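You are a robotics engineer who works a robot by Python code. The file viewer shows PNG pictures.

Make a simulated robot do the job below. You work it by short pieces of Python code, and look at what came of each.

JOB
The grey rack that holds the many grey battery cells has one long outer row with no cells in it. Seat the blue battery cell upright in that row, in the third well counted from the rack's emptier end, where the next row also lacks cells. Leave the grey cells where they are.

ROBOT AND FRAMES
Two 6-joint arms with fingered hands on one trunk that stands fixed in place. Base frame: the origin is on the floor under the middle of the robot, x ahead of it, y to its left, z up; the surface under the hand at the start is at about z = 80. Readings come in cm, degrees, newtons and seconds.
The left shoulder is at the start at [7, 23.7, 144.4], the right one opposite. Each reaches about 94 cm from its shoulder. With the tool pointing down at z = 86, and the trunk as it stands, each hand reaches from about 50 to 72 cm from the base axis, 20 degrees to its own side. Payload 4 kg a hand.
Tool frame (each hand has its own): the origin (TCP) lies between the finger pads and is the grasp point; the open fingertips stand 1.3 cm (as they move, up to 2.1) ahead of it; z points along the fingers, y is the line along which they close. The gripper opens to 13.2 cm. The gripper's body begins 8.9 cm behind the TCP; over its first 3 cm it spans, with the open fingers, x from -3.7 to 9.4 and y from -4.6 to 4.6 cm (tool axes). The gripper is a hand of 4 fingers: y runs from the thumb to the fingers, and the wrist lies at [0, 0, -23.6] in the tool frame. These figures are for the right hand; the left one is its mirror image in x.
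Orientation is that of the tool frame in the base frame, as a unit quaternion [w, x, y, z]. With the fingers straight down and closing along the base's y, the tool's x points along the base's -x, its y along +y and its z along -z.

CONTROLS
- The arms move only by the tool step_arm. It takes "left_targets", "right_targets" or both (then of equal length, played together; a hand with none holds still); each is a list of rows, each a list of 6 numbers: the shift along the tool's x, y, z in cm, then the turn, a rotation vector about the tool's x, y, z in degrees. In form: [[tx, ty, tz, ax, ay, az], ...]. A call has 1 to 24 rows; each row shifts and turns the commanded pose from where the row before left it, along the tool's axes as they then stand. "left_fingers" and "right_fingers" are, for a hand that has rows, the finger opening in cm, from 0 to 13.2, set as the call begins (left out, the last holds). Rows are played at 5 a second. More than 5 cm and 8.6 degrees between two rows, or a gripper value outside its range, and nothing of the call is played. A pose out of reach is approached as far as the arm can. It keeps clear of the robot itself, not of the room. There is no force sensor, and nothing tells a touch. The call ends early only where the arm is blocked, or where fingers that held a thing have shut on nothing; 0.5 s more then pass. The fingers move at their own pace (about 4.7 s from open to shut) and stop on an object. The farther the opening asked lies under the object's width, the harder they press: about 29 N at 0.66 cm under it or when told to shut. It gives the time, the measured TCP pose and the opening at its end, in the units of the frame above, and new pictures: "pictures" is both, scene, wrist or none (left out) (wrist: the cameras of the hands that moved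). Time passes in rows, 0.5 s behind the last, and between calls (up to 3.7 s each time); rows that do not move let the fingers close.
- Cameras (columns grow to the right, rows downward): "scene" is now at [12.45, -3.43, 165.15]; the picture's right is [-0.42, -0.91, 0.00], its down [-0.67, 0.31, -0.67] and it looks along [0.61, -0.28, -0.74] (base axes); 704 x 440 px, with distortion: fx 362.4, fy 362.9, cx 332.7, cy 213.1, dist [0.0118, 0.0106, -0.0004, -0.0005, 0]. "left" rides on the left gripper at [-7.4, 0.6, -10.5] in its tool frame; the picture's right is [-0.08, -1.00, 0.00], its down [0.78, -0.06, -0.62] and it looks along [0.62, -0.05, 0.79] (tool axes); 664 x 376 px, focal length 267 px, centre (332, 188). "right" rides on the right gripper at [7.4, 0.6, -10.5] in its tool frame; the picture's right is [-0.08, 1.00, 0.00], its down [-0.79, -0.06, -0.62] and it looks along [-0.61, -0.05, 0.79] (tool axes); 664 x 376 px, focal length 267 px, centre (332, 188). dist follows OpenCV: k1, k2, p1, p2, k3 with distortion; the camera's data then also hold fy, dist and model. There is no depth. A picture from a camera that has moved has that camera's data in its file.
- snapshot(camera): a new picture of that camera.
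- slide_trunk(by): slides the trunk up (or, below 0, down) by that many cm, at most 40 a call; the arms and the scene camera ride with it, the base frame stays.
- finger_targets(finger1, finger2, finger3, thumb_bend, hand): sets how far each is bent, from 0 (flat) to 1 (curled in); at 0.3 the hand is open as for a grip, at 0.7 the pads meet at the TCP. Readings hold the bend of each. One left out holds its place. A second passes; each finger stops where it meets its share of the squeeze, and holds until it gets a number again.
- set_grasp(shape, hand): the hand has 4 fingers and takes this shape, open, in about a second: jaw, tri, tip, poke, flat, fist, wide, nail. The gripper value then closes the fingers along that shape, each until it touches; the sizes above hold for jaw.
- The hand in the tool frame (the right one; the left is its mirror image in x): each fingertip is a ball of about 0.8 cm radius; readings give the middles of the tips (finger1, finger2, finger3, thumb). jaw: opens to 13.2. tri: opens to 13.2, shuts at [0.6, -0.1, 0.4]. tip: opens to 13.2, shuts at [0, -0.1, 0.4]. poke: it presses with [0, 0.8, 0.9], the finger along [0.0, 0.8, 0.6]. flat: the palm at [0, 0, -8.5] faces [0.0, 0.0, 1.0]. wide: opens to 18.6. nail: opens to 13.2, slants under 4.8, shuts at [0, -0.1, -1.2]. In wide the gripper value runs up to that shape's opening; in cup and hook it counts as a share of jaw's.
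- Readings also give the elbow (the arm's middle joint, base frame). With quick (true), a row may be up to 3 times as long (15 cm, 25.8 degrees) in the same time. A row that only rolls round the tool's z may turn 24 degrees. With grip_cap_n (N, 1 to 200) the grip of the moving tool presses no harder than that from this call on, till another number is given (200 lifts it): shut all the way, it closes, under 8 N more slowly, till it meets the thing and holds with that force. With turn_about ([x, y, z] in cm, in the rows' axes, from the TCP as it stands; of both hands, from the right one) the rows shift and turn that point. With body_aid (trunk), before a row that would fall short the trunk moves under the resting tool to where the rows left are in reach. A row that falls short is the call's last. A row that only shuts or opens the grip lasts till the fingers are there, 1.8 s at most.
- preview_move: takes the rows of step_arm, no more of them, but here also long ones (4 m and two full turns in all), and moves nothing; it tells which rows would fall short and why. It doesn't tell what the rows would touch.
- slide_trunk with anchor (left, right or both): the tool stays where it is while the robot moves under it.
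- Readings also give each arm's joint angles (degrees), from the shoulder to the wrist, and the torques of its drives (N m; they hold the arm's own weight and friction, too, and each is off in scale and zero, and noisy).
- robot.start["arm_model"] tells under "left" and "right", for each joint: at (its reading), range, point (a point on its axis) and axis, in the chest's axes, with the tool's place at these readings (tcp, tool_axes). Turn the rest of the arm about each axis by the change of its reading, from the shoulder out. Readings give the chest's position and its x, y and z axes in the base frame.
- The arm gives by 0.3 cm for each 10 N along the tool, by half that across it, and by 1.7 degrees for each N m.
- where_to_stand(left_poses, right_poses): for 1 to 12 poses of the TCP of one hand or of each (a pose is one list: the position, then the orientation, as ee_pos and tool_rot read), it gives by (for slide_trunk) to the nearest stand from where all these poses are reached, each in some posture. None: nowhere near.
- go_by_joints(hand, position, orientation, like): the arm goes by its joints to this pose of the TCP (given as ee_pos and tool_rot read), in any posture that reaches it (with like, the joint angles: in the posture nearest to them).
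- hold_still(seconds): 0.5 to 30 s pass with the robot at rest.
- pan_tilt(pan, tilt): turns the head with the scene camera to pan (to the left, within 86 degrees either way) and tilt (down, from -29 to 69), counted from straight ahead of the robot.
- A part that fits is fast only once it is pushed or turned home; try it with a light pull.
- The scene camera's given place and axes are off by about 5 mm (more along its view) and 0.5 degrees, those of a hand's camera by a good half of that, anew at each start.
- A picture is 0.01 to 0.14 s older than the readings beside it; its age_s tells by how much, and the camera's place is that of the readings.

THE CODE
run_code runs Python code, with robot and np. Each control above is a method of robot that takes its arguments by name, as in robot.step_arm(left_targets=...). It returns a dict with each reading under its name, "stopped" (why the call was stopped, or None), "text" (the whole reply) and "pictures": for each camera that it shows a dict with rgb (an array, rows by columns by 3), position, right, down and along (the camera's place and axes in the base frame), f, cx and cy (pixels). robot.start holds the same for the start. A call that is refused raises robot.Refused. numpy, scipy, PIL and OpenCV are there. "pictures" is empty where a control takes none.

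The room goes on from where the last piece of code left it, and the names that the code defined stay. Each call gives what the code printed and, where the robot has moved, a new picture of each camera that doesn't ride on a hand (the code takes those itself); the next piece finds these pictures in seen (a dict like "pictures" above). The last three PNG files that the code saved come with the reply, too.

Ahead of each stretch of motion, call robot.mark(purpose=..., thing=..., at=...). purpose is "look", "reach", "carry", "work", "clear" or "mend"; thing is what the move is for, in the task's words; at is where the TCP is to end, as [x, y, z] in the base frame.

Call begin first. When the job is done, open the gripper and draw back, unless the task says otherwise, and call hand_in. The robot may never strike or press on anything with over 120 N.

Request:
begin()

```text
The code runs in /workdir/runs/start0.
t: 0.0
left_ee_pos: [66.15, 45.2, 104.46]
left_tool_rot: [0.0, 0.0, 1.0, 0.0]
left_grip_width: 13.17
left_shape: jaw
left_bend: [0.3, 0.3, 0.3, 0.3]
left_fingertips: [[-2.22, 7.46, 0.5], [0.02, 7.42, 0.5], [2.29, 7.35, 0.46], [0.08, -7.56, 0.37]]
left_joint angles: [46.0, 21.8, 0.0, 55.2, 15.4, -102.9, 77.4]
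left_joint torques: [25.92, 4.71, -2.16, 5.81, 0.43, -0.16, 0.36]
left_elbow: [33.03, 36.8, 123.36]
right_ee_pos: [40.25, -53.92, 104.54]
right_tool_rot: [0.0, 0.0, 1.0, 0.0]
right_grip_width: 13.18
right_shape: jaw
right_bend: [0.3, 0.3, 0.3, 0.3]
right_fingertips: [[2.32, 7.44, 0.51], [-0.01, 7.41, 0.45], [-2.28, 7.44, 0.51], [0.03, -7.46, 0.42]]
right_joint angles: [-25.9, 89.9, 0.0, 104.7, 82.9, -65.0, -73.8]
right_joint torques: [9.58, 16.02, -0.39, 0.47, 0.03, -0.02, 0.03]
right_elbow: [9.68, -59.7, 143.0]
trunk travel left (down, up): [-92.6, 1.4]
chest position: [0.05, -0.04, 144.35]
chest axes: [[1.0, 0.0, -0.0003], [0.0, 1.0, 0.0], [0.0003, 0.0, 1.0]]
head pan, tilt: [-24.9, 47.6]
at 0 s; pictures: scene
```

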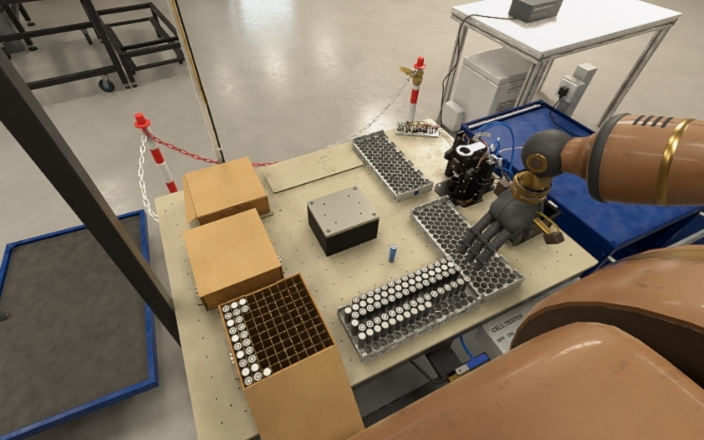

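```python
from PIL import Image
import cv2
print(robot.start.keys())
P=robot.start['pictures']
for k,v in P.items():
    print(k,{a:b for a,b in v.items() if a!='rgb'})
im=Image.fromarray(P['scene']['rgb'])
im.crop((320,220,540,380)).resize((1320,960),Image.LANCZOS).save('a.png')
r=robot.snapshot(camera='right'); Image.fromarray(r['pictures']['right']['rgb']).save('r.png')
print({a:b for a,b in r['pictures']['right'].items() if a!='rgb'})
l=robot.snapshot(camera='left'); Image.fromarray(l['pictures']['left']['rgb']).save('l.png')
print(robot.start['arm_model'])
```

```text
dict_keys(['stopped', 'text', 't', 'left_ee_pos', 'left_tool_rot', 'left_grip_width', 'left_shape', 'left_bend', 'left_fingertips', 'left_joint angles', 'left_joint torques', 'left_elbow', 'right_ee_pos', 'right_tool_rot', 'right_grip_width', 'right_shape', 'right_bend', 'right_fingertips', 'right_joint angles', 'right_joint torques', 'right_elbow', 'trunk travel left (down, up)', 'chest position', 'chest axes', 'head pan, tilt', 'pictures', 'arm_model'])
scene {'position': array([ 12.45,  -3.43, 165.15]), 'right': array([-4.208e-01, -9.072e-01,  1.000e-04]), 'down': array([-0.6704,  0.3109, -0.6737]), 'along': array([ 0.6111, -0.2835, -0.739 ]), 'f': 362.4, 'cx': 332.7, 'cy': 213.1, 'fy': 362.9, 'dist': array([ 0.0118,  0.0106, -0.0004, -0.0005,  0.    ]), 'model': 'radial', 'age_s': 0.111}
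right {'position': array([ 32.66, -53.3 , 114.99]), 'right': array([ 7.620e-02,  9.971e-01, -5.000e-04]), 'down': array([ 0.785 , -0.0597,  0.6167]), 'along': array([ 0.6148, -0.0474, -0.7873]), 'f': 267.0, 'cx': 332.0, 'cy': 188.0, 'age_s': 0.097}
left {'position': array([ 73.49,  45.73, 114.88]), 'right': array([ 7.650e-02, -9.971e-01, -3.000e-04]), 'down': array([-0.7848, -0.0604,  0.6169]), 'along': array([-0.6151, -0.0469, -0.7871]), 'f': 267.0, 'cx': 332.0, 'cy': 188.0, 'age_s': 0.119}
{'position': array([ 32.66, -53.3 , 114.99]), 'right': array([ 7.620e-02,  9.971e-01, -5.000e-04]), 'down': array([ 0.785 , -0.0597,  0.6167]), 'along': array([ 0.6148, -0.0474, -0.7873]), 'f': 267.0, 'cx': 332.0, 'cy': 188.0, 'age_s': 0.097}
{'left': {'at': [45.97, 21.83, 0.0, 55.22, 15.35, -102.86, 77.38], 'range': [[-66.0, 170.0], [-23.0, 147.0], [0.0, 0.0], [2.0, 144.0], [-164.0, 164.0], [-115.0, 115.0], [-172.0, 172.0]], 'point': [[6.95, 16.38, 0.03], [6.95, 23.68, 0.03], [14.13, 27.68, -6.91], [33.05, 37.01, -20.84], [43.93, 40.28, -21.35], [66.03, 45.21, -16.17], [66.03, 45.21, -21.67]], 'axis': [[0.0, -1.0, 0.0], [0.6948, 0.0, 0.7192], [0.0, 0.0, 0.0], [0.2675, -0.9283, -0.2584], [-0.9515, -0.2122, -0.2227], [0.2177, -0.976, -0.0003], [-0.0001, -0.0003, 1.0]], 'slides': [False, False, False, False, False, False, False], 'tcp': [66.03, 45.21, -39.81], 'tool_axes': [[-1.0, 0.0009, -0.0001], [0.0009, 1.0, 0.0003], [0.0001, 0.0003, -1.0]]}, 'right': {'at': [-25.95, 89.92, 0.0, 104.68, 82.89, -64.98, -73.76], 'range': [[-66.0, 170.0], [-23.0, 147.0], [0.0, 0.0], [2.0, 144.0], [-164.0, 164.0], [-115.0, 115.0], [-172.0, 172.0]], 'point': [[6.95, -16.37, 0.03], [6.95, -23.67, 0.03], [6.95, -34.42, 0.01], [9.74, -59.51, -1.38], [19.97, -59.76, -6.35], [40.18, -53.87, -16.17], [40.18,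 -53.88, -21.67]], 'axis': [[0.0, -1.0, 0.0], [-0.8993, 0.0, 0.4372], [0.0, 0.0, 0.0], [0.4372, -0.0014, 0.8993], [0.8701, 0.2534, -0.4226], [0.2797, -0.9601, 0.0002], [0.0003, -0.0001, -1.0]], 'slides': [False, False, False, False, False, False, False], 'tcp': [40.18, -53.88, -39.81], 'tool_axes': [[-1.0, 0.0, -0.0003], [0.0, 1.0, -0.0001], [0.0003, -0.0001, -1.0]]}}
at 0 s; pictures: a.png, r.png, l.png
```

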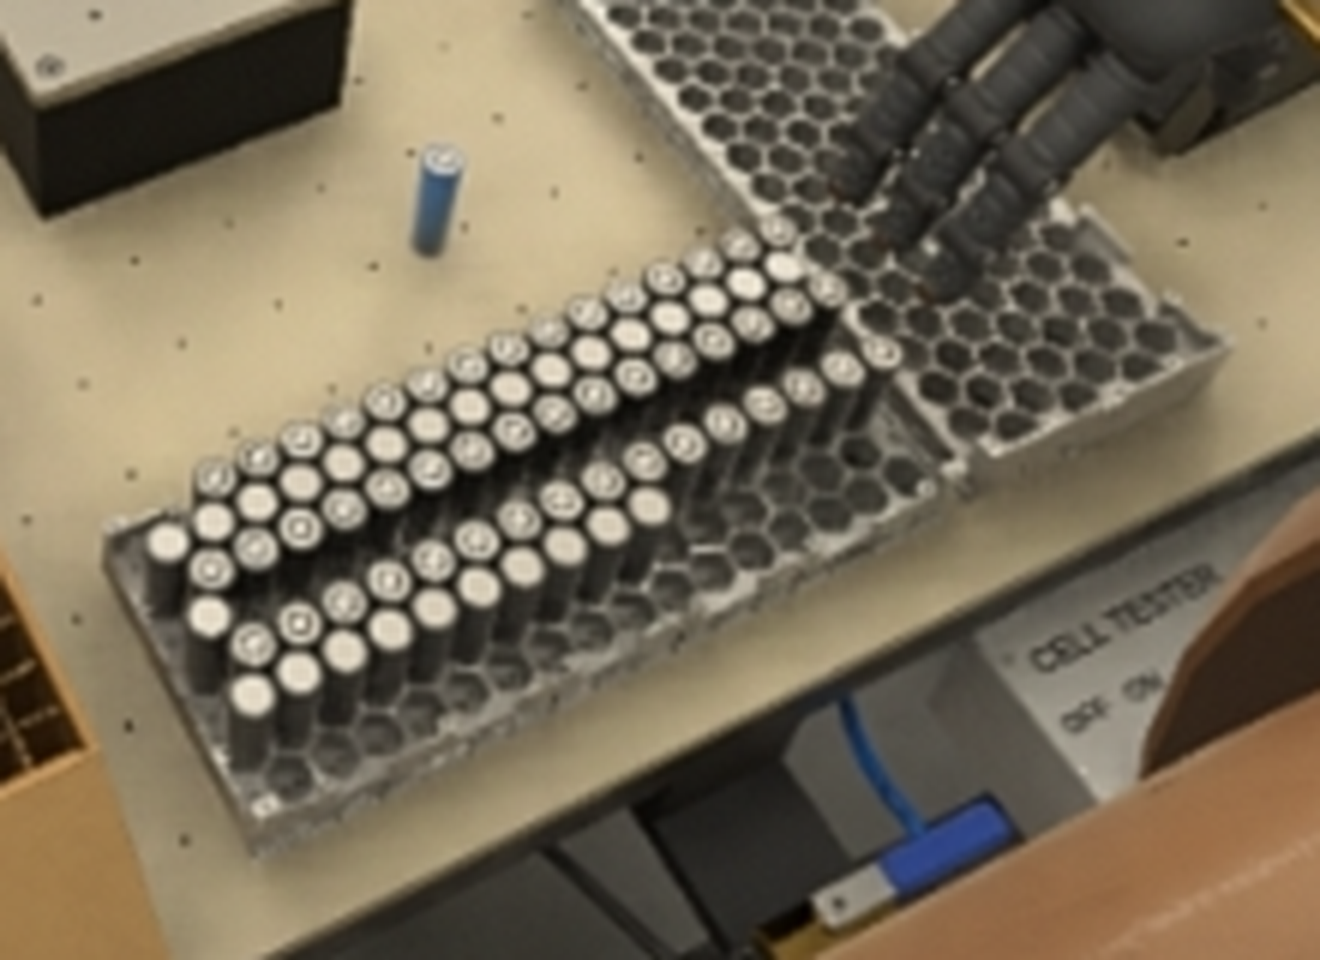

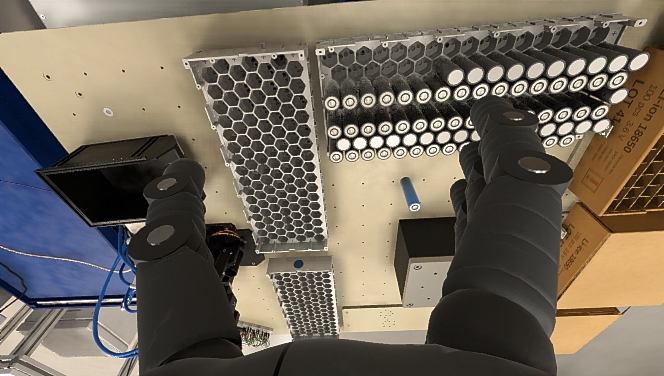

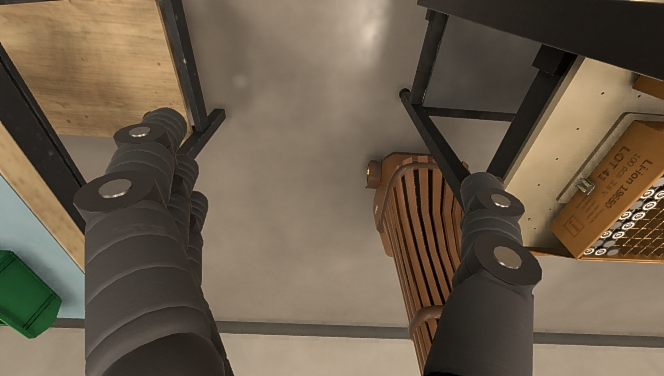

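```python
S0=P['scene']; R0=r['pictures']['right']
def ray(c,u,v):
    fx=c['f']; fy=c.get('fy',fx)
    if 'dist' in c:
        K=np.array([[fx,0,c['cx']],[0,fy,c['cy']],[0,0,1]])
        x,y=cv2.undistortPoints(np.array([[[u,v]]],float),K,np.array(c['dist']))[0,0]
    else:
        x=(u-c['cx'])/fx;y=(v-c['cy'])/fy
    d=np.array(c['along'])+x*np.array(c['right'])+y*np.array(c['down'])
    return np.array(c['position']),d/np.linalg.norm(d)
def onz(c,u,v,z):
    p,d=ray(c,u,v); return p+d*(z-p[2])/d[2]
def proj(c,X):
    X=np.atleast_2d(X)-c['position']
    Z=X@c['along'];x=X@c['right']/Z;y=X@c['down']/Z
    if 'dist' in c:
        k1,k2,p1,p2,k3=c['dist'];r2=x*x+y*y;k=1+k1*r2+k2*r2**2
        x,y=x*k+2*p1*x*y+p2*(r2+2*x*x),y*k+p1*(r2+2*y*y)+2*p2*x*y
    return np.stack([c['cx']+c['f']*x,c['cy']+c.get('fy',c['f'])*y],1)
def tri(*obs):
    A=np.zeros((3,3));b=np.zeros(3);rs=[ray(*o) for o in obs]
    for p,d in rs:
        M=np.eye(3)-np.outer(d,d);A+=M;b+=M@p
    X=np.linalg.solve(A,b)
    return X,[np.linalg.norm(np.cross(X-p,d)) for p,d in rs]
from PIL import ImageDraw
def zoom(c,box,s,name,pts=None,grid=10,gam=1.0):
    a=c['rgb']
    if gam!=1: a=(255*(a/255.)**gam).astype(np.uint8)
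    im=Image.fromarray(a).crop(box).resize(((box[2]-box[0])*s,(box[3]-box[1])*s),Image.BICUBIC)
    d=ImageDraw.Draw(im)
    if grid:
        for u in range((box[0]//grid+1)*grid,box[2],grid):
            x=(u-box[0]+.5)*s;d.line([x,0,x,8],fill='red');d.text((x-8,9),str(u),fill='red')
        for v in range((box[1]//grid+1)*grid,box[3],grid):
            y=(v-box[1]+.5)*s;d.line([0,y,8,y],fill='red');d.text((9,y-5),str(v),fill='red')
    if pts is not None:
        for u,v in pts:
            x=(u-box[0]+.5)*s;y=(v-box[1]+.5)*s
            d.ellipse([x-2,y-2,x+2,y+2],fill='lime')
    im.save(name)
zoom(R0,(300,15,490,135),7,'a.png',gam=.7)
zoom(R0,(380,165,440,225),14,'b.png')
zoom(S0,(370,235,420,275),20,'c.png')
```

```text
at 0 s; pictures: a.png, b.png, c.png
```

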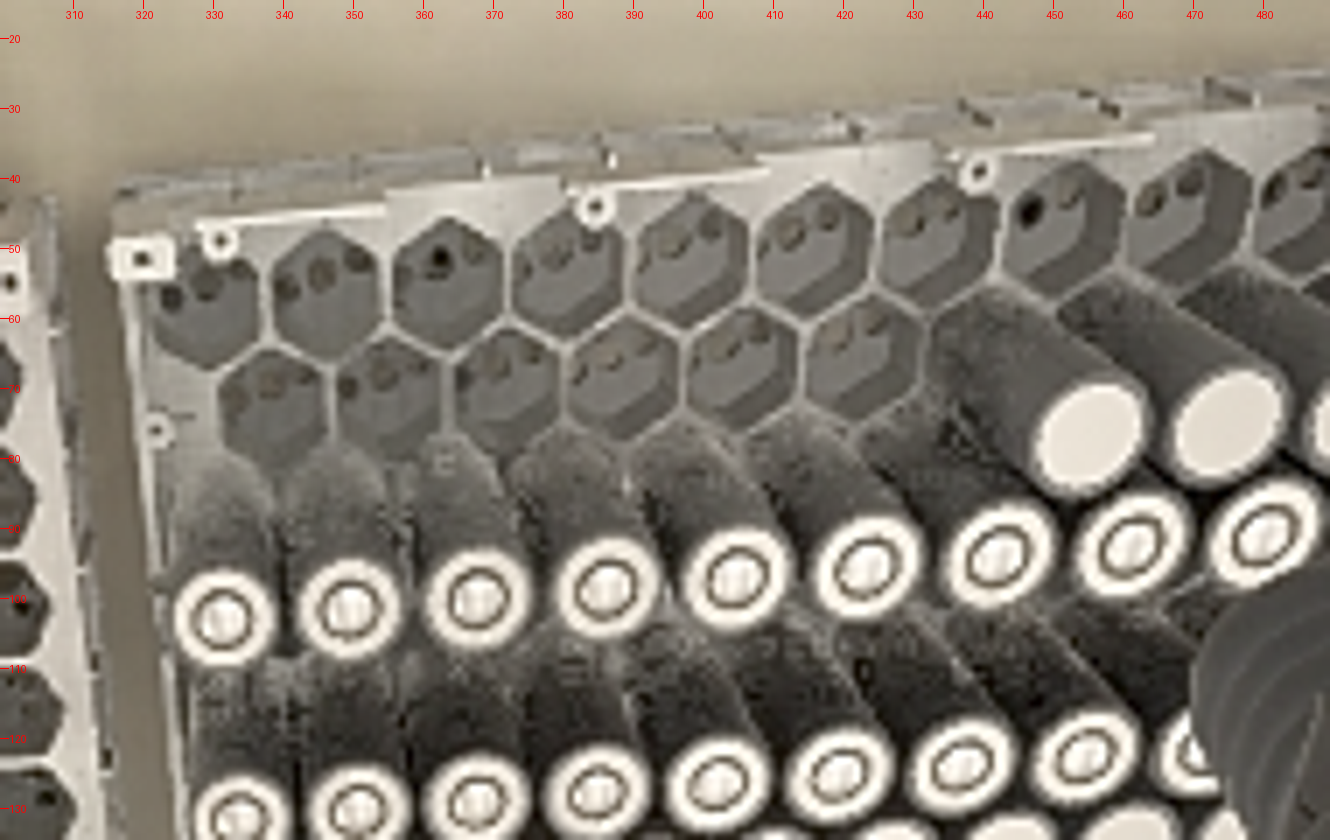

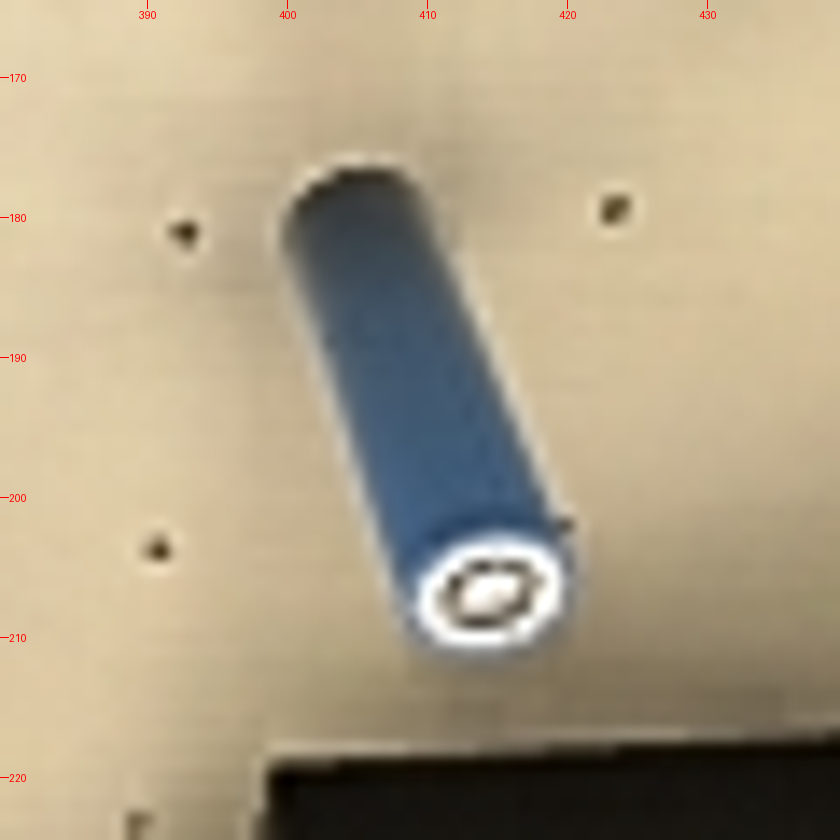

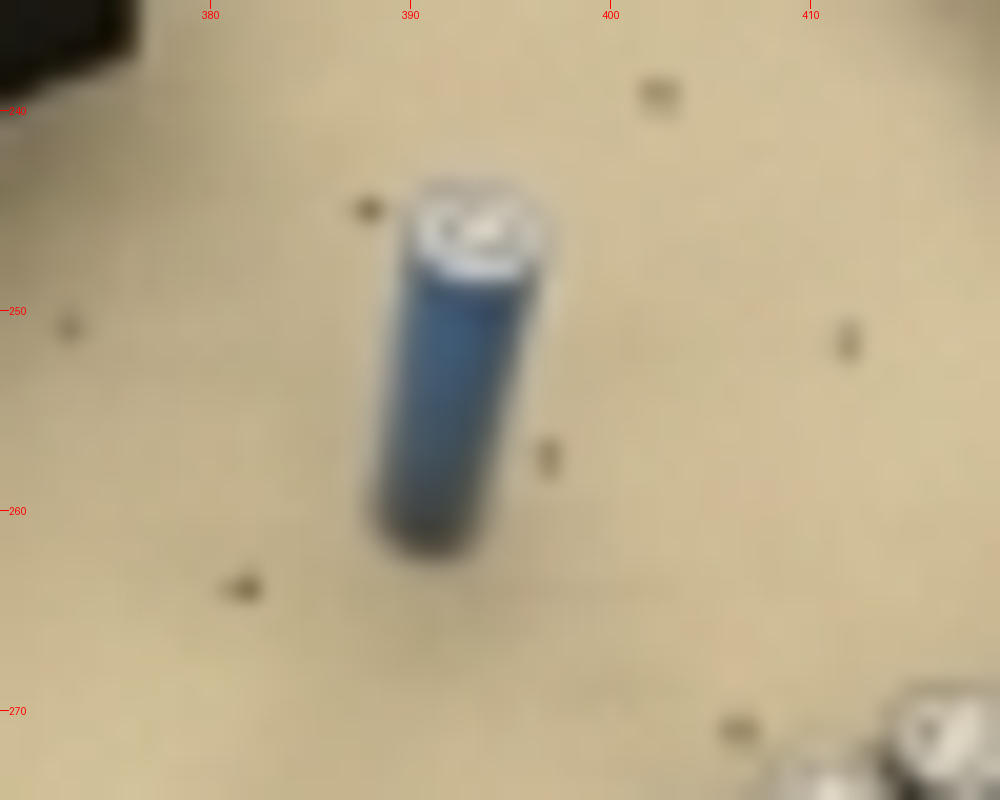

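```python
np.set_printoptions(precision=2,suppress=True)
print('top',tri((S0,393.3,246.1),(R0,414.4,206.8)))
print('bot',tri((S0,390.7,260.1),(R0,404.7,180.6)))
for p in [(381.6,263.8), (387.9,244.9), (396.9,257.4), (402.4,239.1), (411.9,251.5), (372.9,250.8),(406.4,271)]: print('S',p,onz(S0,*p,80))
for p in [(392.6,181.1),(423.4,179.4),(390.7,203.6),(419.7,202),(389.2,222.6)]: print('R',p,onz(R0,*p,80))
zoom(S0,(420,250,500,325),14,'a.png',gam=.7)
zoom(R0,(440,0,664,160),6,'b.png',gam=.7)
zoom(S0,(330,280,440,370),12,'c.png',gam=.7)
```

```text
top (array([ 59.57, -43.44,  86.31]), [np.float64(0.133936417712433), np.float64(0.1339364177124596)])
bot (array([ 59.51, -43.46,  79.92]), [np.float64(0.07306016965399152), np.float64(0.07306016965397445)])
S (381.6, 263.8) [ 59.53 -40.48  80.  ]
S (387.9, 244.9) [ 64.55 -45.52  80.  ]
S (396.9, 257.4) [ 59.6  -45.55  80.  ]
S (402.4, 239.1) [ 64.6  -50.55  80.  ]
S (411.9, 251.5) [ 59.56 -50.6   80.  ]
S (372.9, 250.8) [ 64.53 -40.46  80.  ]
S (406.4, 271) [ 54.56 -45.51  80.  ]
R (392.6, 181.1) [ 59.31 -45.44  80.  ]
R (423.4, 179.4) [ 59.34 -40.48  80.  ]
R (390.7, 203.6) [ 64.21 -45.46  80.  ]
R (419.7, 202) [ 64.21 -40.47  80.  ]
R (389.2, 222.6) [ 68.9  -45.46  80.  ]
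at 0 s; pictures: a.png, b.png, c.png
```

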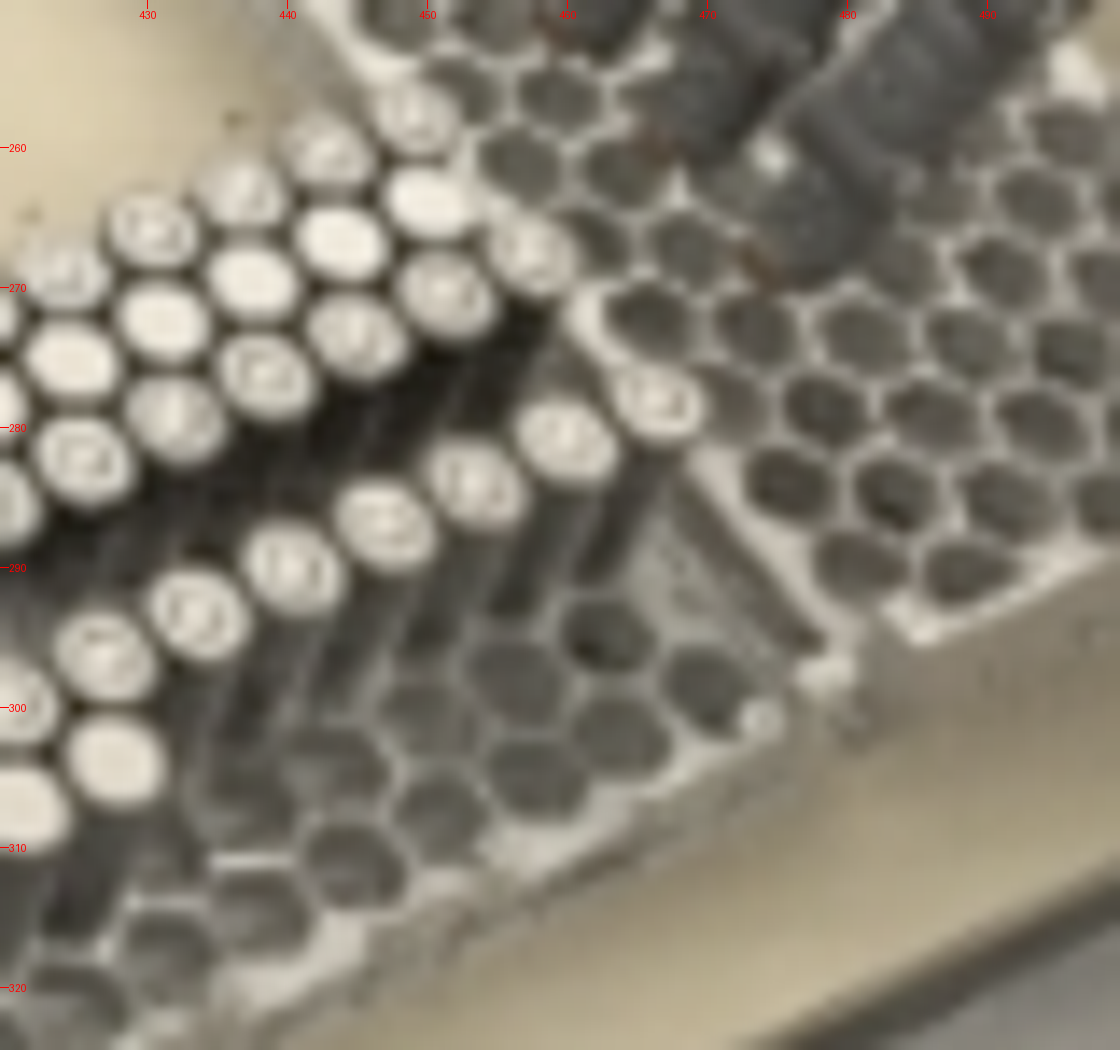

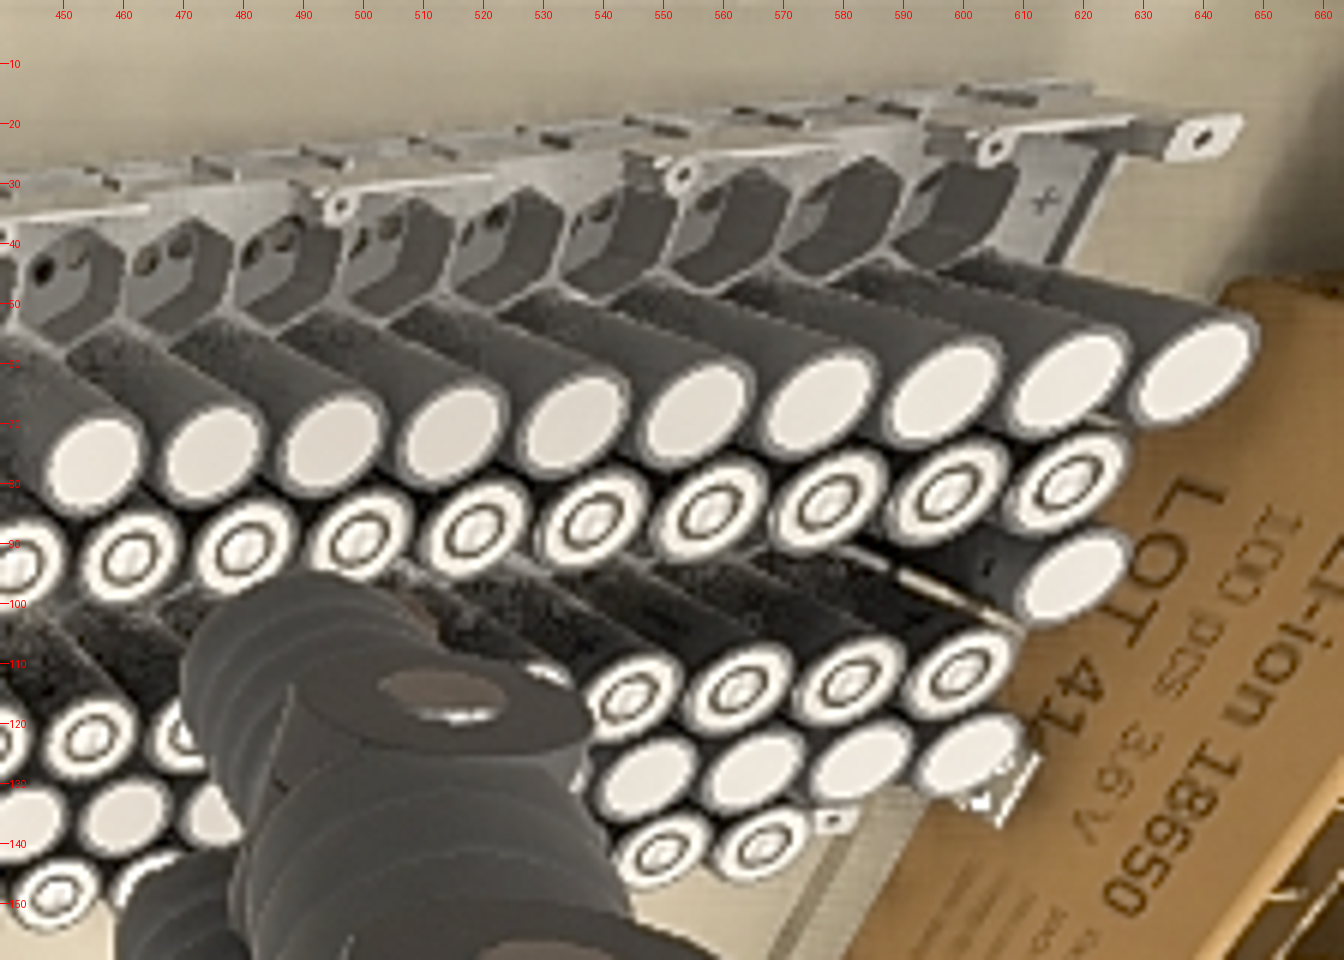

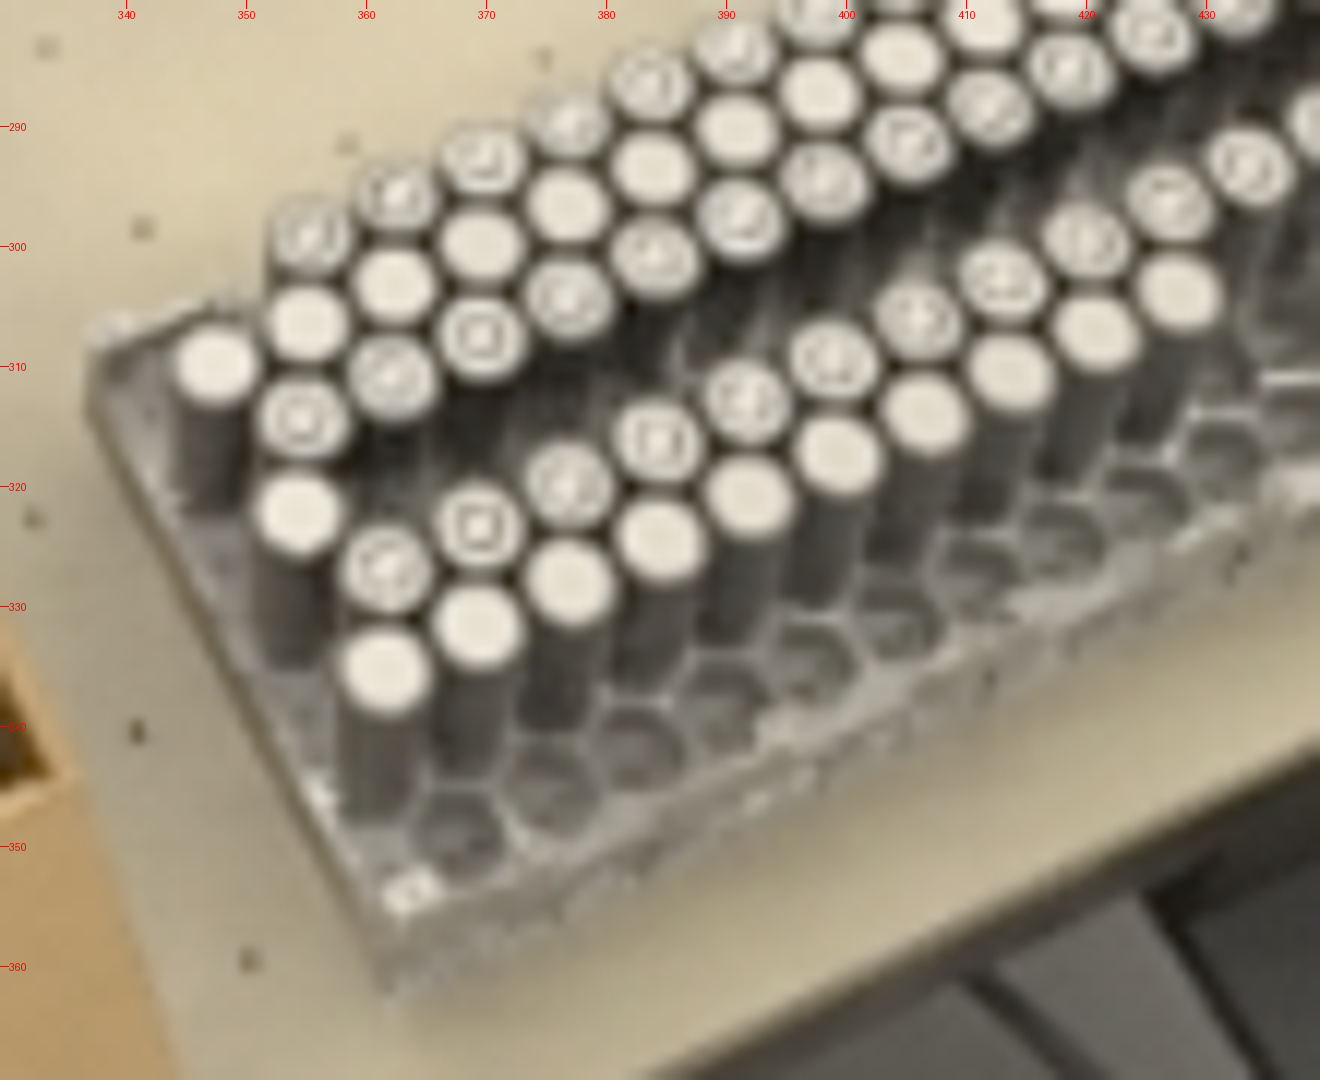

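```python
def z1(x,y): return (300+x/7-.5,15+y/7-.5)
def z2(x,y): return (420+x/14-.5,250+y/14-.5)
pairs={'w1':(z2(705,688),z1(207,305)),'w2':(z2(620,738),z1(325,294)),'w3':(z2(535,780),z1(448,282)),'w4':(z2(442,818),z1(568,271)),'w5':(z2(355,866),z1(690,260)),'w6':(z2(262,913),z1(812,248)),
'v1':(z2(607,635),z1(271,410)),'v2':(z2(516,677),z1(388,398)),
'c1':(z2(658,401),z1(223,618)),'c2':(z2(566,439),z1(349,609)),'c3':(z2(476,483),z1(478,598)),'c4':(z2(385,525),z1(607,588)),'c5':(z2(292,568),z1(737,579)),'c6':(z2(198,613),z1(867,567)),'c7':(z2(105,657),z1(1000,556)),'d7':(z2(115,760),z1(1090,435)),
'post0':(z2(822,672),z1(142,259)),'post1':(z2(762,718),z1(220,240))}
for k,(a,b) in pairs.items():
    X,e=tri((S0,*a),(R0,*b));print(k,X,np.round(e[0],2))
print(tri((S0,363.7,353.9),(R0,640,22.4)))
print(tri((S0,361.5,335.3),(R0,638.7,61.4)))
```

```text
w1 [ 39.5  -54.17  82.8 ] 0.03
w2 [ 39.48 -52.3   82.53] 0.09
w3 [ 39.44 -50.36  82.59] 0.09
w4 [ 39.5  -48.45  82.5 ] 0.03
w5 [ 39.46 -46.52  82.42] 0.08
w6 [ 39.47 -44.58  82.25] 0.08
v1 [ 41.12 -53.26  82.8 ] 0.06
v2 [ 41.16 -51.33  82.61] 0.03
c1 [ 42.77 -54.16  87.61] 0.01
c2 [ 42.86 -52.27  87.46] 0.01
c3 [ 42.87 -50.34  87.35] 0.01
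c4 [ 42.88 -48.42  87.27] 0.01
c5 [ 42.91 -46.48  87.19] 0.03
c6 [ 42.91 -44.54  87.08] 0.03
c7 [ 42.89 -42.59  87.07] 0.04
d7 [ 41.22 -41.61  87.06] 0.06
post0 [ 38.32 -55.03  84.76] 0.1
post1 [ 38.26 -53.89  84.1 ] 0.11
(array([ 38.26, -22.99,  83.82]), [np.float64(0.1476343969897284), np.float64(0.14763439698972797)])
(array([ 41.19, -23.83,  86.68]), [np.float64(0.11481823213932624), np.float64(0.11481823213933744)])
at 0 s; pictures: none, as the robot has not moved
```

```python
from scipy.spatial.transform import Rotation as Rot
from scipy.optimize import least_squares
from scipy import ndimage as ndi
def q2R(q): return Rot.from_quat([q[1],q[2],q[3],q[0]]).as_matrix()
def R2q(R):
    q=Rot.from_matrix(R).as_quat(); return [q[3],q[0],q[1],q[2]]
Rdown=np.diag([-1.,1,-1])
def Ryaw(a): return Rot.from_euler('z',a,degrees=True).as_matrix()@Rdown
for a in (0,20,30):
    print(a,robot.where_to_stand(right_poses=[[59.5,-43.45,85.7]+R2q(Ryaw(a)),[59.5,-43.45,96]+R2q(Ryaw(a)),[39.5,-50.4,86]+R2q(Ryaw(a)),[39.5,-50.4,96]+R2q(Ryaw(a))])['text'])
def lat(i,j,z,p=(39.5,-54.2,1.95,0)):
    x=i*p[2]*np.sqrt(3)/2; y=(j+0.5*(i%2))*p[2]
    c,s=np.cos(p[3]),np.sin(p[3])
    return np.array([p[0]+c*x-s*y,p[1]+s*x+c*y,z])
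cells=[(1,j) for j in range(6,16)]+[(2,j) for j in range(16)]+[(3,15)]+[(4,j) for j in range(16)]+[(5,j) for j in range(16)]+[(6,j) for j in range(15)]
X=np.array([lat(i,j,87.0) for i,j in cells])
zoom(S0,(330,245,490,365),8,'a.png',pts=proj(S0,X))
zoom(R0,(310,10,664,175),4,'b.png',pts=proj(R0,X))
```

```text
0 by: 0.0
20 by: 0.0
30 by: 0.0
at 0 s; pictures: scene, a.png, b.png
```

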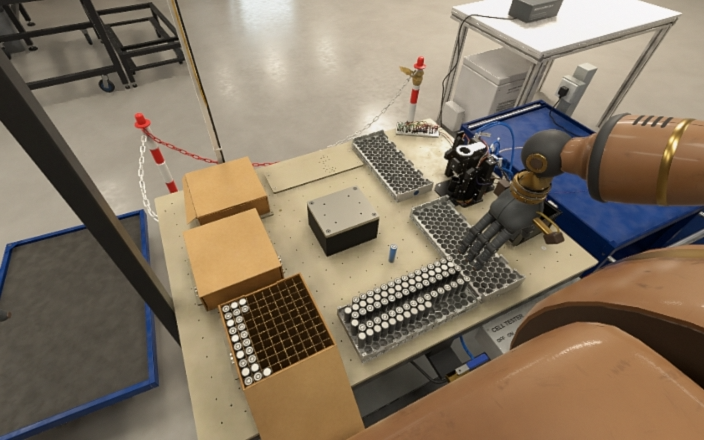

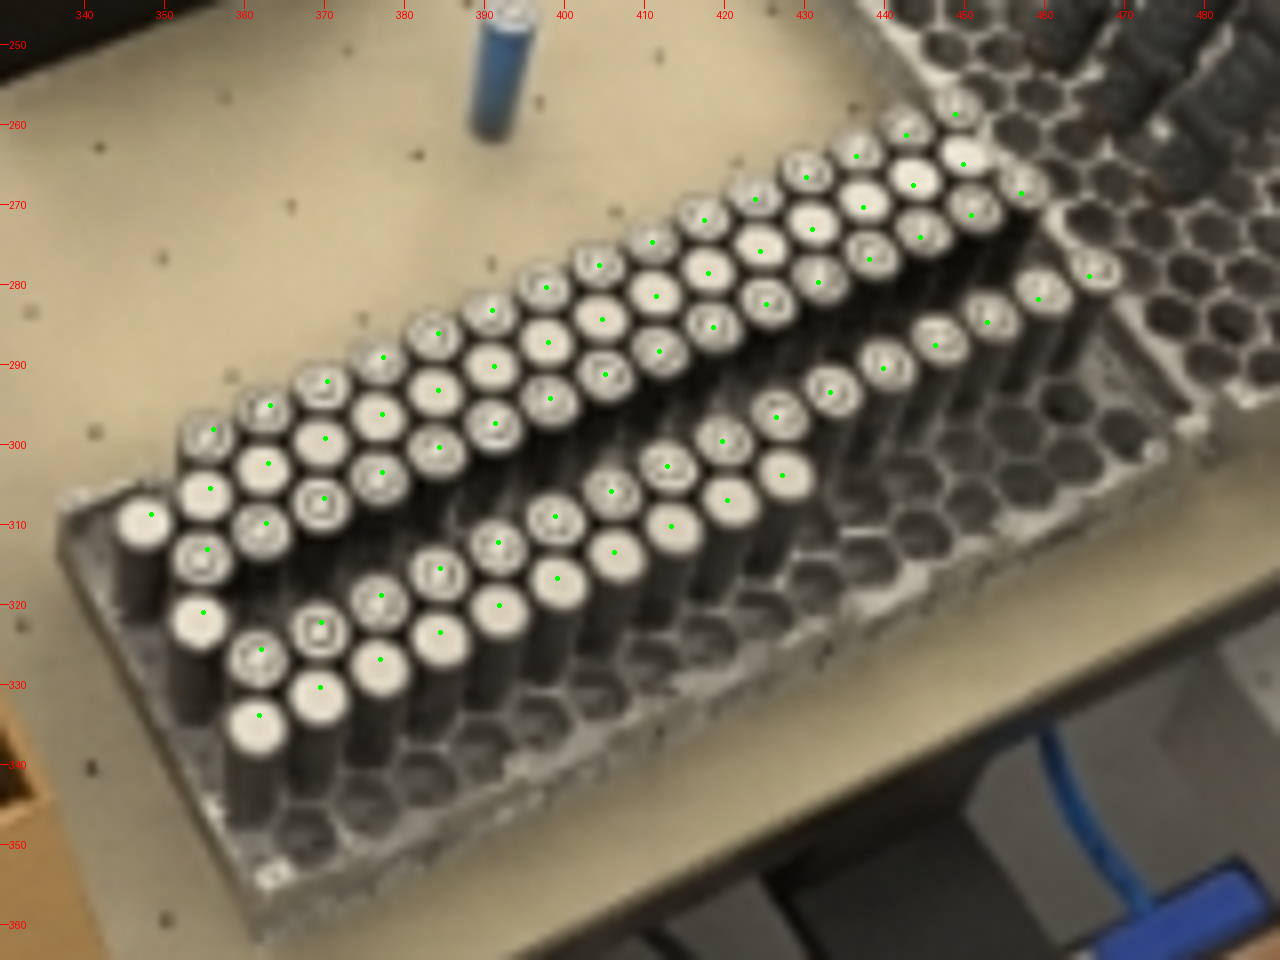

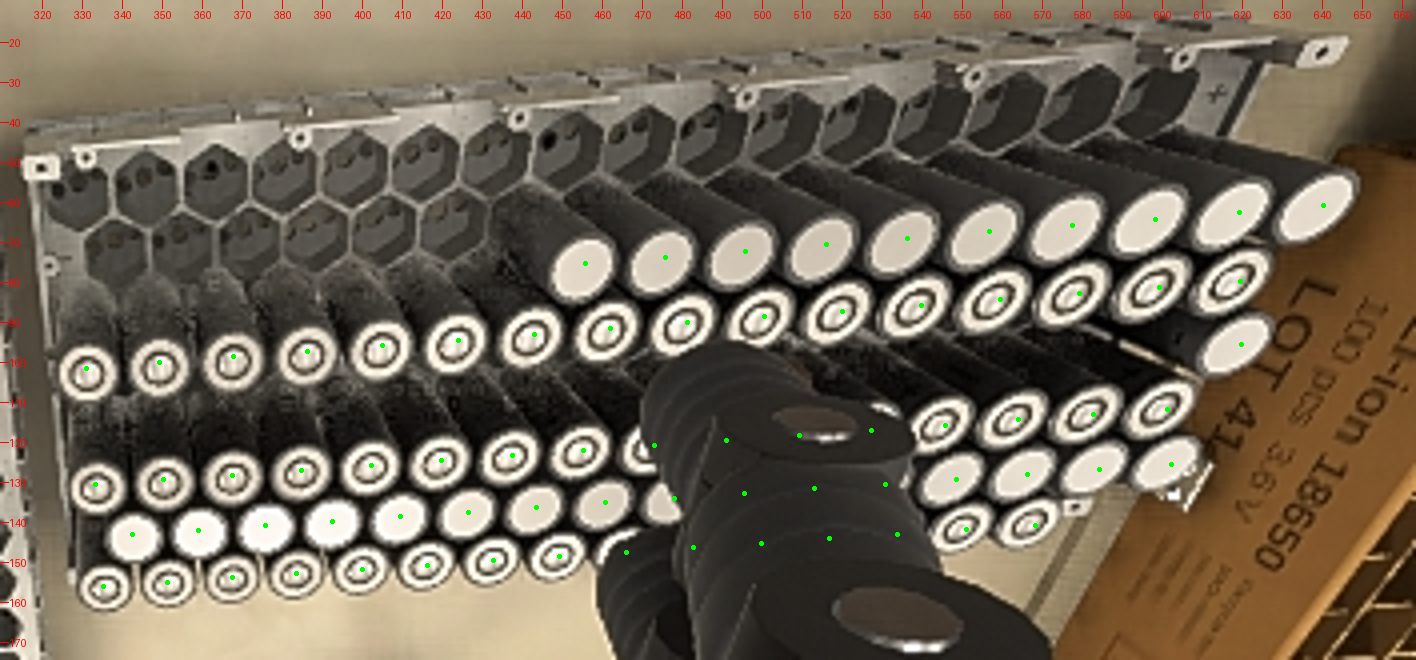

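```python
def gray(c): return c['rgb'].astype(np.float32).mean(2)
def ortho(c,X,h,res=.03):
    g=np.arange(-h,h+1e-6,res);gx,gy=np.meshgrid(g,g,indexing='ij')
    uv=proj(c,np.stack([X[0]+gx.ravel(),X[1]+gy.ravel(),np.full(gx.size,X[2])],1))
    H,W=c['rgb'].shape[:2]
    if uv.min()<0 or uv[:,0].max()>W-1 or uv[:,1].max()>H-1 or (X-c['position'])@c['along']<2: return None,gx,gy
    return ndi.map_coordinates(gray(c),[uv[:,1],uv[:,0]],order=1).reshape(gx.shape),gx,gy
def find_top(c,X):
    X=X.copy();G=gray(c);H,W=G.shape
    if (X-c['position'])@c['along']<2: return None
    th=np.linspace(0,2*np.pi,36,endpoint=False);rr=np.arange(.5,1.05,.01)
    for it in range(4):
        pts=X+np.stack([np.outer(np.cos(th),rr).ravel(),np.outer(np.sin(th),rr).ravel(),np.zeros(36*len(rr))],1)
        uv=proj(c,pts)
        if uv.min()<0 or uv[:,0].max()>W-1 or uv[:,1].max()>H-1: return None
        pr=ndi.map_coordinates(G,[uv[:,1],uv[:,0]],order=1).reshape(36,-1)
        d=np.clip(-np.gradient(pr,axis=1),0,None)**2
        re=(d*rr).sum(1)/(d.sum(1)+1e-9)
        A=np.stack([np.cos(th),np.sin(th),np.ones(36)],1)
        s=np.linalg.lstsq(A,re,rcond=None)[0];X[:2]+=s[:2]
    if np.std(A@s-re)>.06 or pr.max(1).min()<130: return None
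    return proj(c,X)[0]
def find_dot(c,X,rad=4):
    if (X-c['position'])@c['along']<2: return None
    u,v=proj(c,X)[0];G=gray(c);H,W=G.shape;u0,v0=int(round(u)),int(round(v))
    R_=rad+3
    if u0<R_ or v0<R_ or u0>=W-R_ or v0>=H-R_: return None
    p=G[v0-R_:v0+R_+1,u0-R_:u0+R_+1];m=np.median(p)
    col=np.median(c['rgb'][v0-R_:v0+R_+1,u0-R_:u0+R_+1].reshape(-1,3),0)
    bd=np.r_[p[0],p[-1],p[:,0],p[:,-1]]
    if bd.std()>7 or m<100 or not(15<col[0]-col[2]<75): return None
    s=ndi.gaussian_filter(p,.7);k=np.unravel_index(s.argmin(),s.shape)
    if m-s.min()<10 or max(abs(k[0]-R_),abs(k[1]-R_))>rad: return None
    w=np.clip(m-s-.35*(m-s.min()),0,None);lb,_=ndi.label(w>0);w=w*(lb==lb[k]);cy,cx=ndi.center_of_mass(w)
    return np.array([u0-R_+cx,v0-R_+cy])
def adj(c,e):
    M=np.stack([c['right'],c['down'],c['along']],1);U,_,Vt=np.linalg.svd(M);M=U@Vt
    M2=M@Rot.from_rotvec(e[3:6],degrees=True).as_matrix()
    d=dict(c);d.update(position=c['position']+M@e[:3],right=M2[:,0],down=M2[:,1],along=M2[:,2]);return d
# params: scene(6) hand(6) lattice(4) ztop, dots x0,y0,yaw,z
par=np.r_[np.zeros(12),39.55,-54.2,1.95,0,87.0,59.45,-45.5,0,80.]
def dot(a,b,p):
    c,s=np.cos(p[19]),np.sin(p[19]);return np.array([p[17]+5*(c*a-s*b),p[18]+5*(s*a+c*b),p[20]])
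def pt(k,p): return lat(k[1],k[2],p[16],p[12:16]) if k[0]=='c' else dot(k[1],k[2],p)
def cal(c,p=None):
    p=par if p is None else p
    return adj(c,p[:6] if 'dist' in c else p[6:12])
def detect(c,rad=4):
    cc=cal(c);o={}
    for i,j in cells:
        uv=find_top(cc,pt(('c',i,j),par))
        if uv is not None:o['c',i,j]=uv
    for a in range(-5,8):
        for b in range(-8,10):
            uv=find_dot(cc,dot(a,b,par),rad)
            if uv is not None:o['d',a,b]=uv
    return o
views=[(S0,detect(S0,3)),(R0,detect(R0))]
def bundle():
    global par
    def f(p):
        r=[p[:3]/[.4,.4,.7],p[3:6]/.5,p[6:9]/[.25,.25,.4],p[9:12]/.3]
        for c,o in views:
            r.append(((proj(cal(c,p),np.array([pt(k,p) for k in o]))-np.array(list(o.values())))/.3).ravel())
        return np.concatenate(r)
    s=least_squares(f,par,loss='soft_l1');par=s.x
    sd=np.sqrt(np.diag(np.linalg.inv(s.jac.T@s.jac)))
    with np.printoptions(precision=3): print(par[:6],par[6:12],par[12:],'\nsd',sd[6:])
    for c,o in views:
        e=proj(cal(c),np.array([pt(k,par) for k in o]))-np.array(list(o.values()))
        print(len(o),sum(k[0]=='d' for k in o),np.median(np.linalg.norm(e,axis=1)),np.sort(np.linalg.norm(e,axis=1))[-4:])
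bundle()
views=[(S0,detect(S0,2)),(R0,detect(R0,2))];bundle()
print('top',tri((cal(S0),393.3,246.1),(cal(R0),414.4,206.8)))
print('bot',tri((cal(S0),390.7,260.1),(cal(R0),404.7,180.6)))
for k,(a,b) in pairs.items():
    X,e=tri((cal(S0),*a),(cal(R0),*b));print(k,X,np.round(e[0],2))
# black box near corner
print(tri((cal(S0),379,218),(cal(R0),409,258)), onz(cal(S0),376.5,237,80),onz(cal(S0),327,256,80))
```

```text
[-0.082  0.572  0.516  0.472 -0.071  0.477] [-0.051  0.126 -0.206 -0.341  0.012 -0.056] [ 39.988 -54.275   1.98    0.006  86.66   59.952 -45.32   -0.004  79.864] 
sd [0.233 0.281 0.426 0.087 0.169 0.207 0.342 0.243 0.004 0.005 0.382 0.345
 0.281 0.005 0.392]
83 16 0.10587907565999942 [1.25 2.42 2.79 3.53]
76 15 0.18641078652108484 [0.49 0.54 6.55 6.75]
[-0.008  0.32   0.556  0.294 -0.132  0.507] [-0.015  0.097 -0.182 -0.334  0.027 -0.023] [ 39.974 -54.225   1.979   0.006  86.648  60.004 -45.28   -0.004  79.756] 
sd [0.223 0.254 0.416 0.053 0.162 0.2   0.326 0.234 0.003 0.004 0.361 0.323
 0.272 0.004 0.366]
91 24 0.10217822474780888 [0.57 0.78 1.61 2.51]
83 22 0.18438159222174863 [0.4  0.41 0.42 0.54]
top (array([ 60.05, -43.26,  86.16]), [np.float64(0.038466558545688326), np.float64(0.03846655854568994)])
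bot (array([ 60.08, -43.29,  79.65]), [np.float64(0.0126041023842862), np.float64(0.01260410238427491)])
w1 [ 40.04 -54.21  81.76] 0.08
w2 [ 40.   -52.27  81.6 ] 0.02
w3 [ 39.93 -50.26  81.77] 0.02
w4 [ 39.97 -48.3   81.77] 0.08
w5 [ 39.92 -46.33  81.77] 0.04
w6 [ 39.91 -44.35  81.68] 0.04
v1 [ 41.69 -53.27  81.82] 0.02
v2 [ 41.7  -51.27  81.74] 0.06
c1 [ 43.38 -54.21  86.64] 0.0
c2 [ 43.43 -52.25  86.61] 0.03
c3 [ 43.4  -50.25  86.6 ] 0.02
c4 [ 43.38 -48.27  86.63] 0.02
c5 [ 43.39 -46.29  86.63] 0.02
c6 [ 43.37 -44.31  86.59] 0.02
c7 [ 43.32 -42.33  86.65] 0.02
d7 [ 41.63 -41.34  86.66] 0.02
post0 [ 38.84 -55.1   83.68] 0.02
post1 [ 38.77 -53.9   83.1 ] 0.01
(array([ 68.85, -43.67,  88.58]), [np.float64(0.025731464296461892), np.float64(0.025731464296460303)]) [ 68.9  -43.69  80.  ] [ 68.94 -27.45  80.  ]
at 0 s; pictures: none, as the robot has not moved
```

```python
robot.mark(purpose='reach',thing='blue battery cell',at=[60.0,-43.3,85.8])
st=robot.set_grasp(shape='tip',hand='right')
def show(st):
    print(st['stopped'],{k:st[k] for k in st if k.startswith('right') or k in('t','chest position')})
show(st)
cmdp=np.array(st['right_ee_pos']);cmdR=q2R(st['right_tool_rot'])
def rows_for(poses):
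    p,R=cmdp,cmdR;rows=[]
    for p2,R2 in poses:
        rows.append(list(R.T@(np.array(p2)-p))+list(Rot.from_matrix(R.T@R2).as_rotvec(degrees=True)));p,R=np.array(p2),R2
    return [[float(x) for x in r] for r in rows]
def path(p2,R2,n,ctrl=None):
    p2=np.array(p2,float);rv=Rot.from_matrix(cmdR.T@R2).as_rotvec();out=[]
    C=[cmdp]+[np.array(c,float) for c in (ctrl or [])]+[p2]
    for t in np.arange(1,n+1)/n:
        s=.5*t+.5*(3*t*t-2*t**3);Q=list(C)
        while len(Q)>1:Q=[(1-s)*a+s*b for a,b in zip(Q,Q[1:])]
        out.append((Q[0],cmdR@Rot.from_rotvec(rv*s).as_matrix()))
    return out
def go(poses,**kw):
    global cmdp,cmdR,st
    st=robot.step_arm(right_targets=rows_for(poses),**kw);cmdp,cmdR=np.array(poses[-1][0]),poses[-1][1];show(st);return st
print(robot.preview_move(right_targets=rows_for(path([60,-43.3,90.5],Ryaw(22),14,[[58,-44.3,102]])+[([60,-43.3,85.6],Ryaw(22))]))['text'])
Image.fromarray(robot.snapshot(camera='right')['pictures']['right']['rgb']).save('r.png')
```

```text
None {'t': 0.9, 'right_ee_pos': [40.25, -53.92, 104.54], 'right_tool_rot': [0.0, 0.0, 1.0, 0.0], 'right_grip_width': 13.19, 'right_shape': 'tip', 'right_bend': [0.04, 0.3, 0.04, 0.25], 'right_fingertips': [[2.31, 10.02, -0.98], [-0.01, 7.41, 0.45], [-2.33, 10.11, -0.98], [0.04, -7.55, 0.42]], 'right_joint angles': [-25.9, 89.9, 0.0, 104.7, 82.9, -65.0, -73.8], 'right_joint torques': [9.83, 16.21, 0.03, 0.58, 0.03, -0.01, 0.06], 'right_elbow': [9.68, -59.7, 143.0], 'chest position': [0.05, -0.04, 144.35]}
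every row is in reach
right fingertips at the last pose, as now bent (base frame): [[54.1, -34.9, 86.6], [57.2, -36.4, 85.1], [58.4, -33.1, 86.6], [62.8, -50.3, 85.2]]
at 1 s; pictures: scene, r.png
```

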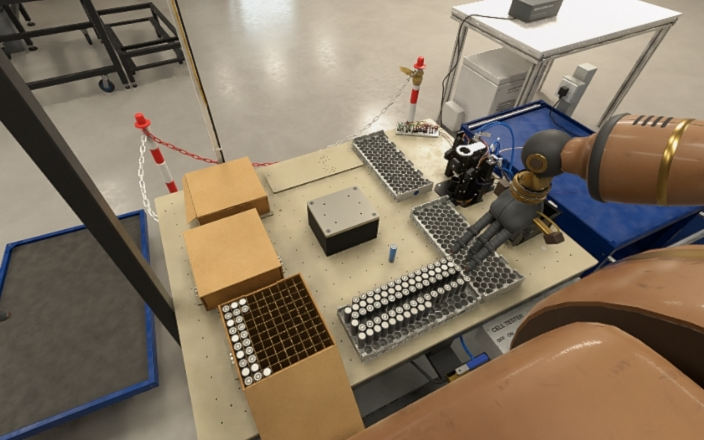

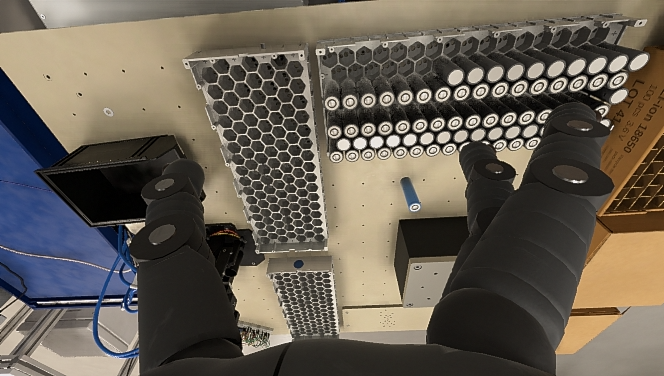

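```python
YAW=24
go(path([60,-43.3,90.0],Ryaw(YAW),15,[[58.5,-44.1,102]]),right_fingers=4.2,pictures='both')
R1=robot.snapshot(camera='right')['pictures']['right'];S1=robot.snapshot(camera='scene')['pictures']['scene'];st1=st
zoom(R1,(0,0,664,376),2,'a.png',pts=proj(cal(R1),np.array([[60.05,-43.27,86.2],[60.05,-43.27,79.7]])),grid=50)
zoom(S1,(340,170,470,290),8,'b.png')
```

```text
None {'t': 4.6, 'right_ee_pos': [60.11, -43.33, 90.05], 'right_tool_rot': [-0.001, -0.21, 0.978, 0.0], 'right_grip_width': 4.23, 'right_shape': 'tip', 'right_bend': [0.01, 0.57, 0.01, 0.57], 'right_fingertips': [[2.34, 10.25, -1.2], [-0.03, 2.87, 0.49], [-2.33, 10.13, -1.22], [0.02, -3.1, 0.3]], 'right_joint angles': [30.3, 20.2, 0.0, 57.8, 17.3, -89.7, -124.8], 'right_joint torques': [19.04, 7.87, -0.09, 8.2, 0.01, -0.19, 0.12], 'right_elbow': [26.64, -36.04, 116.64], "right joints allow a turn about the tool's z of": [290.0, -40.0], 'chest position': [0.07, -0.03, 144.36]}
at 5 s; pictures: scene, a.png, b.png
```

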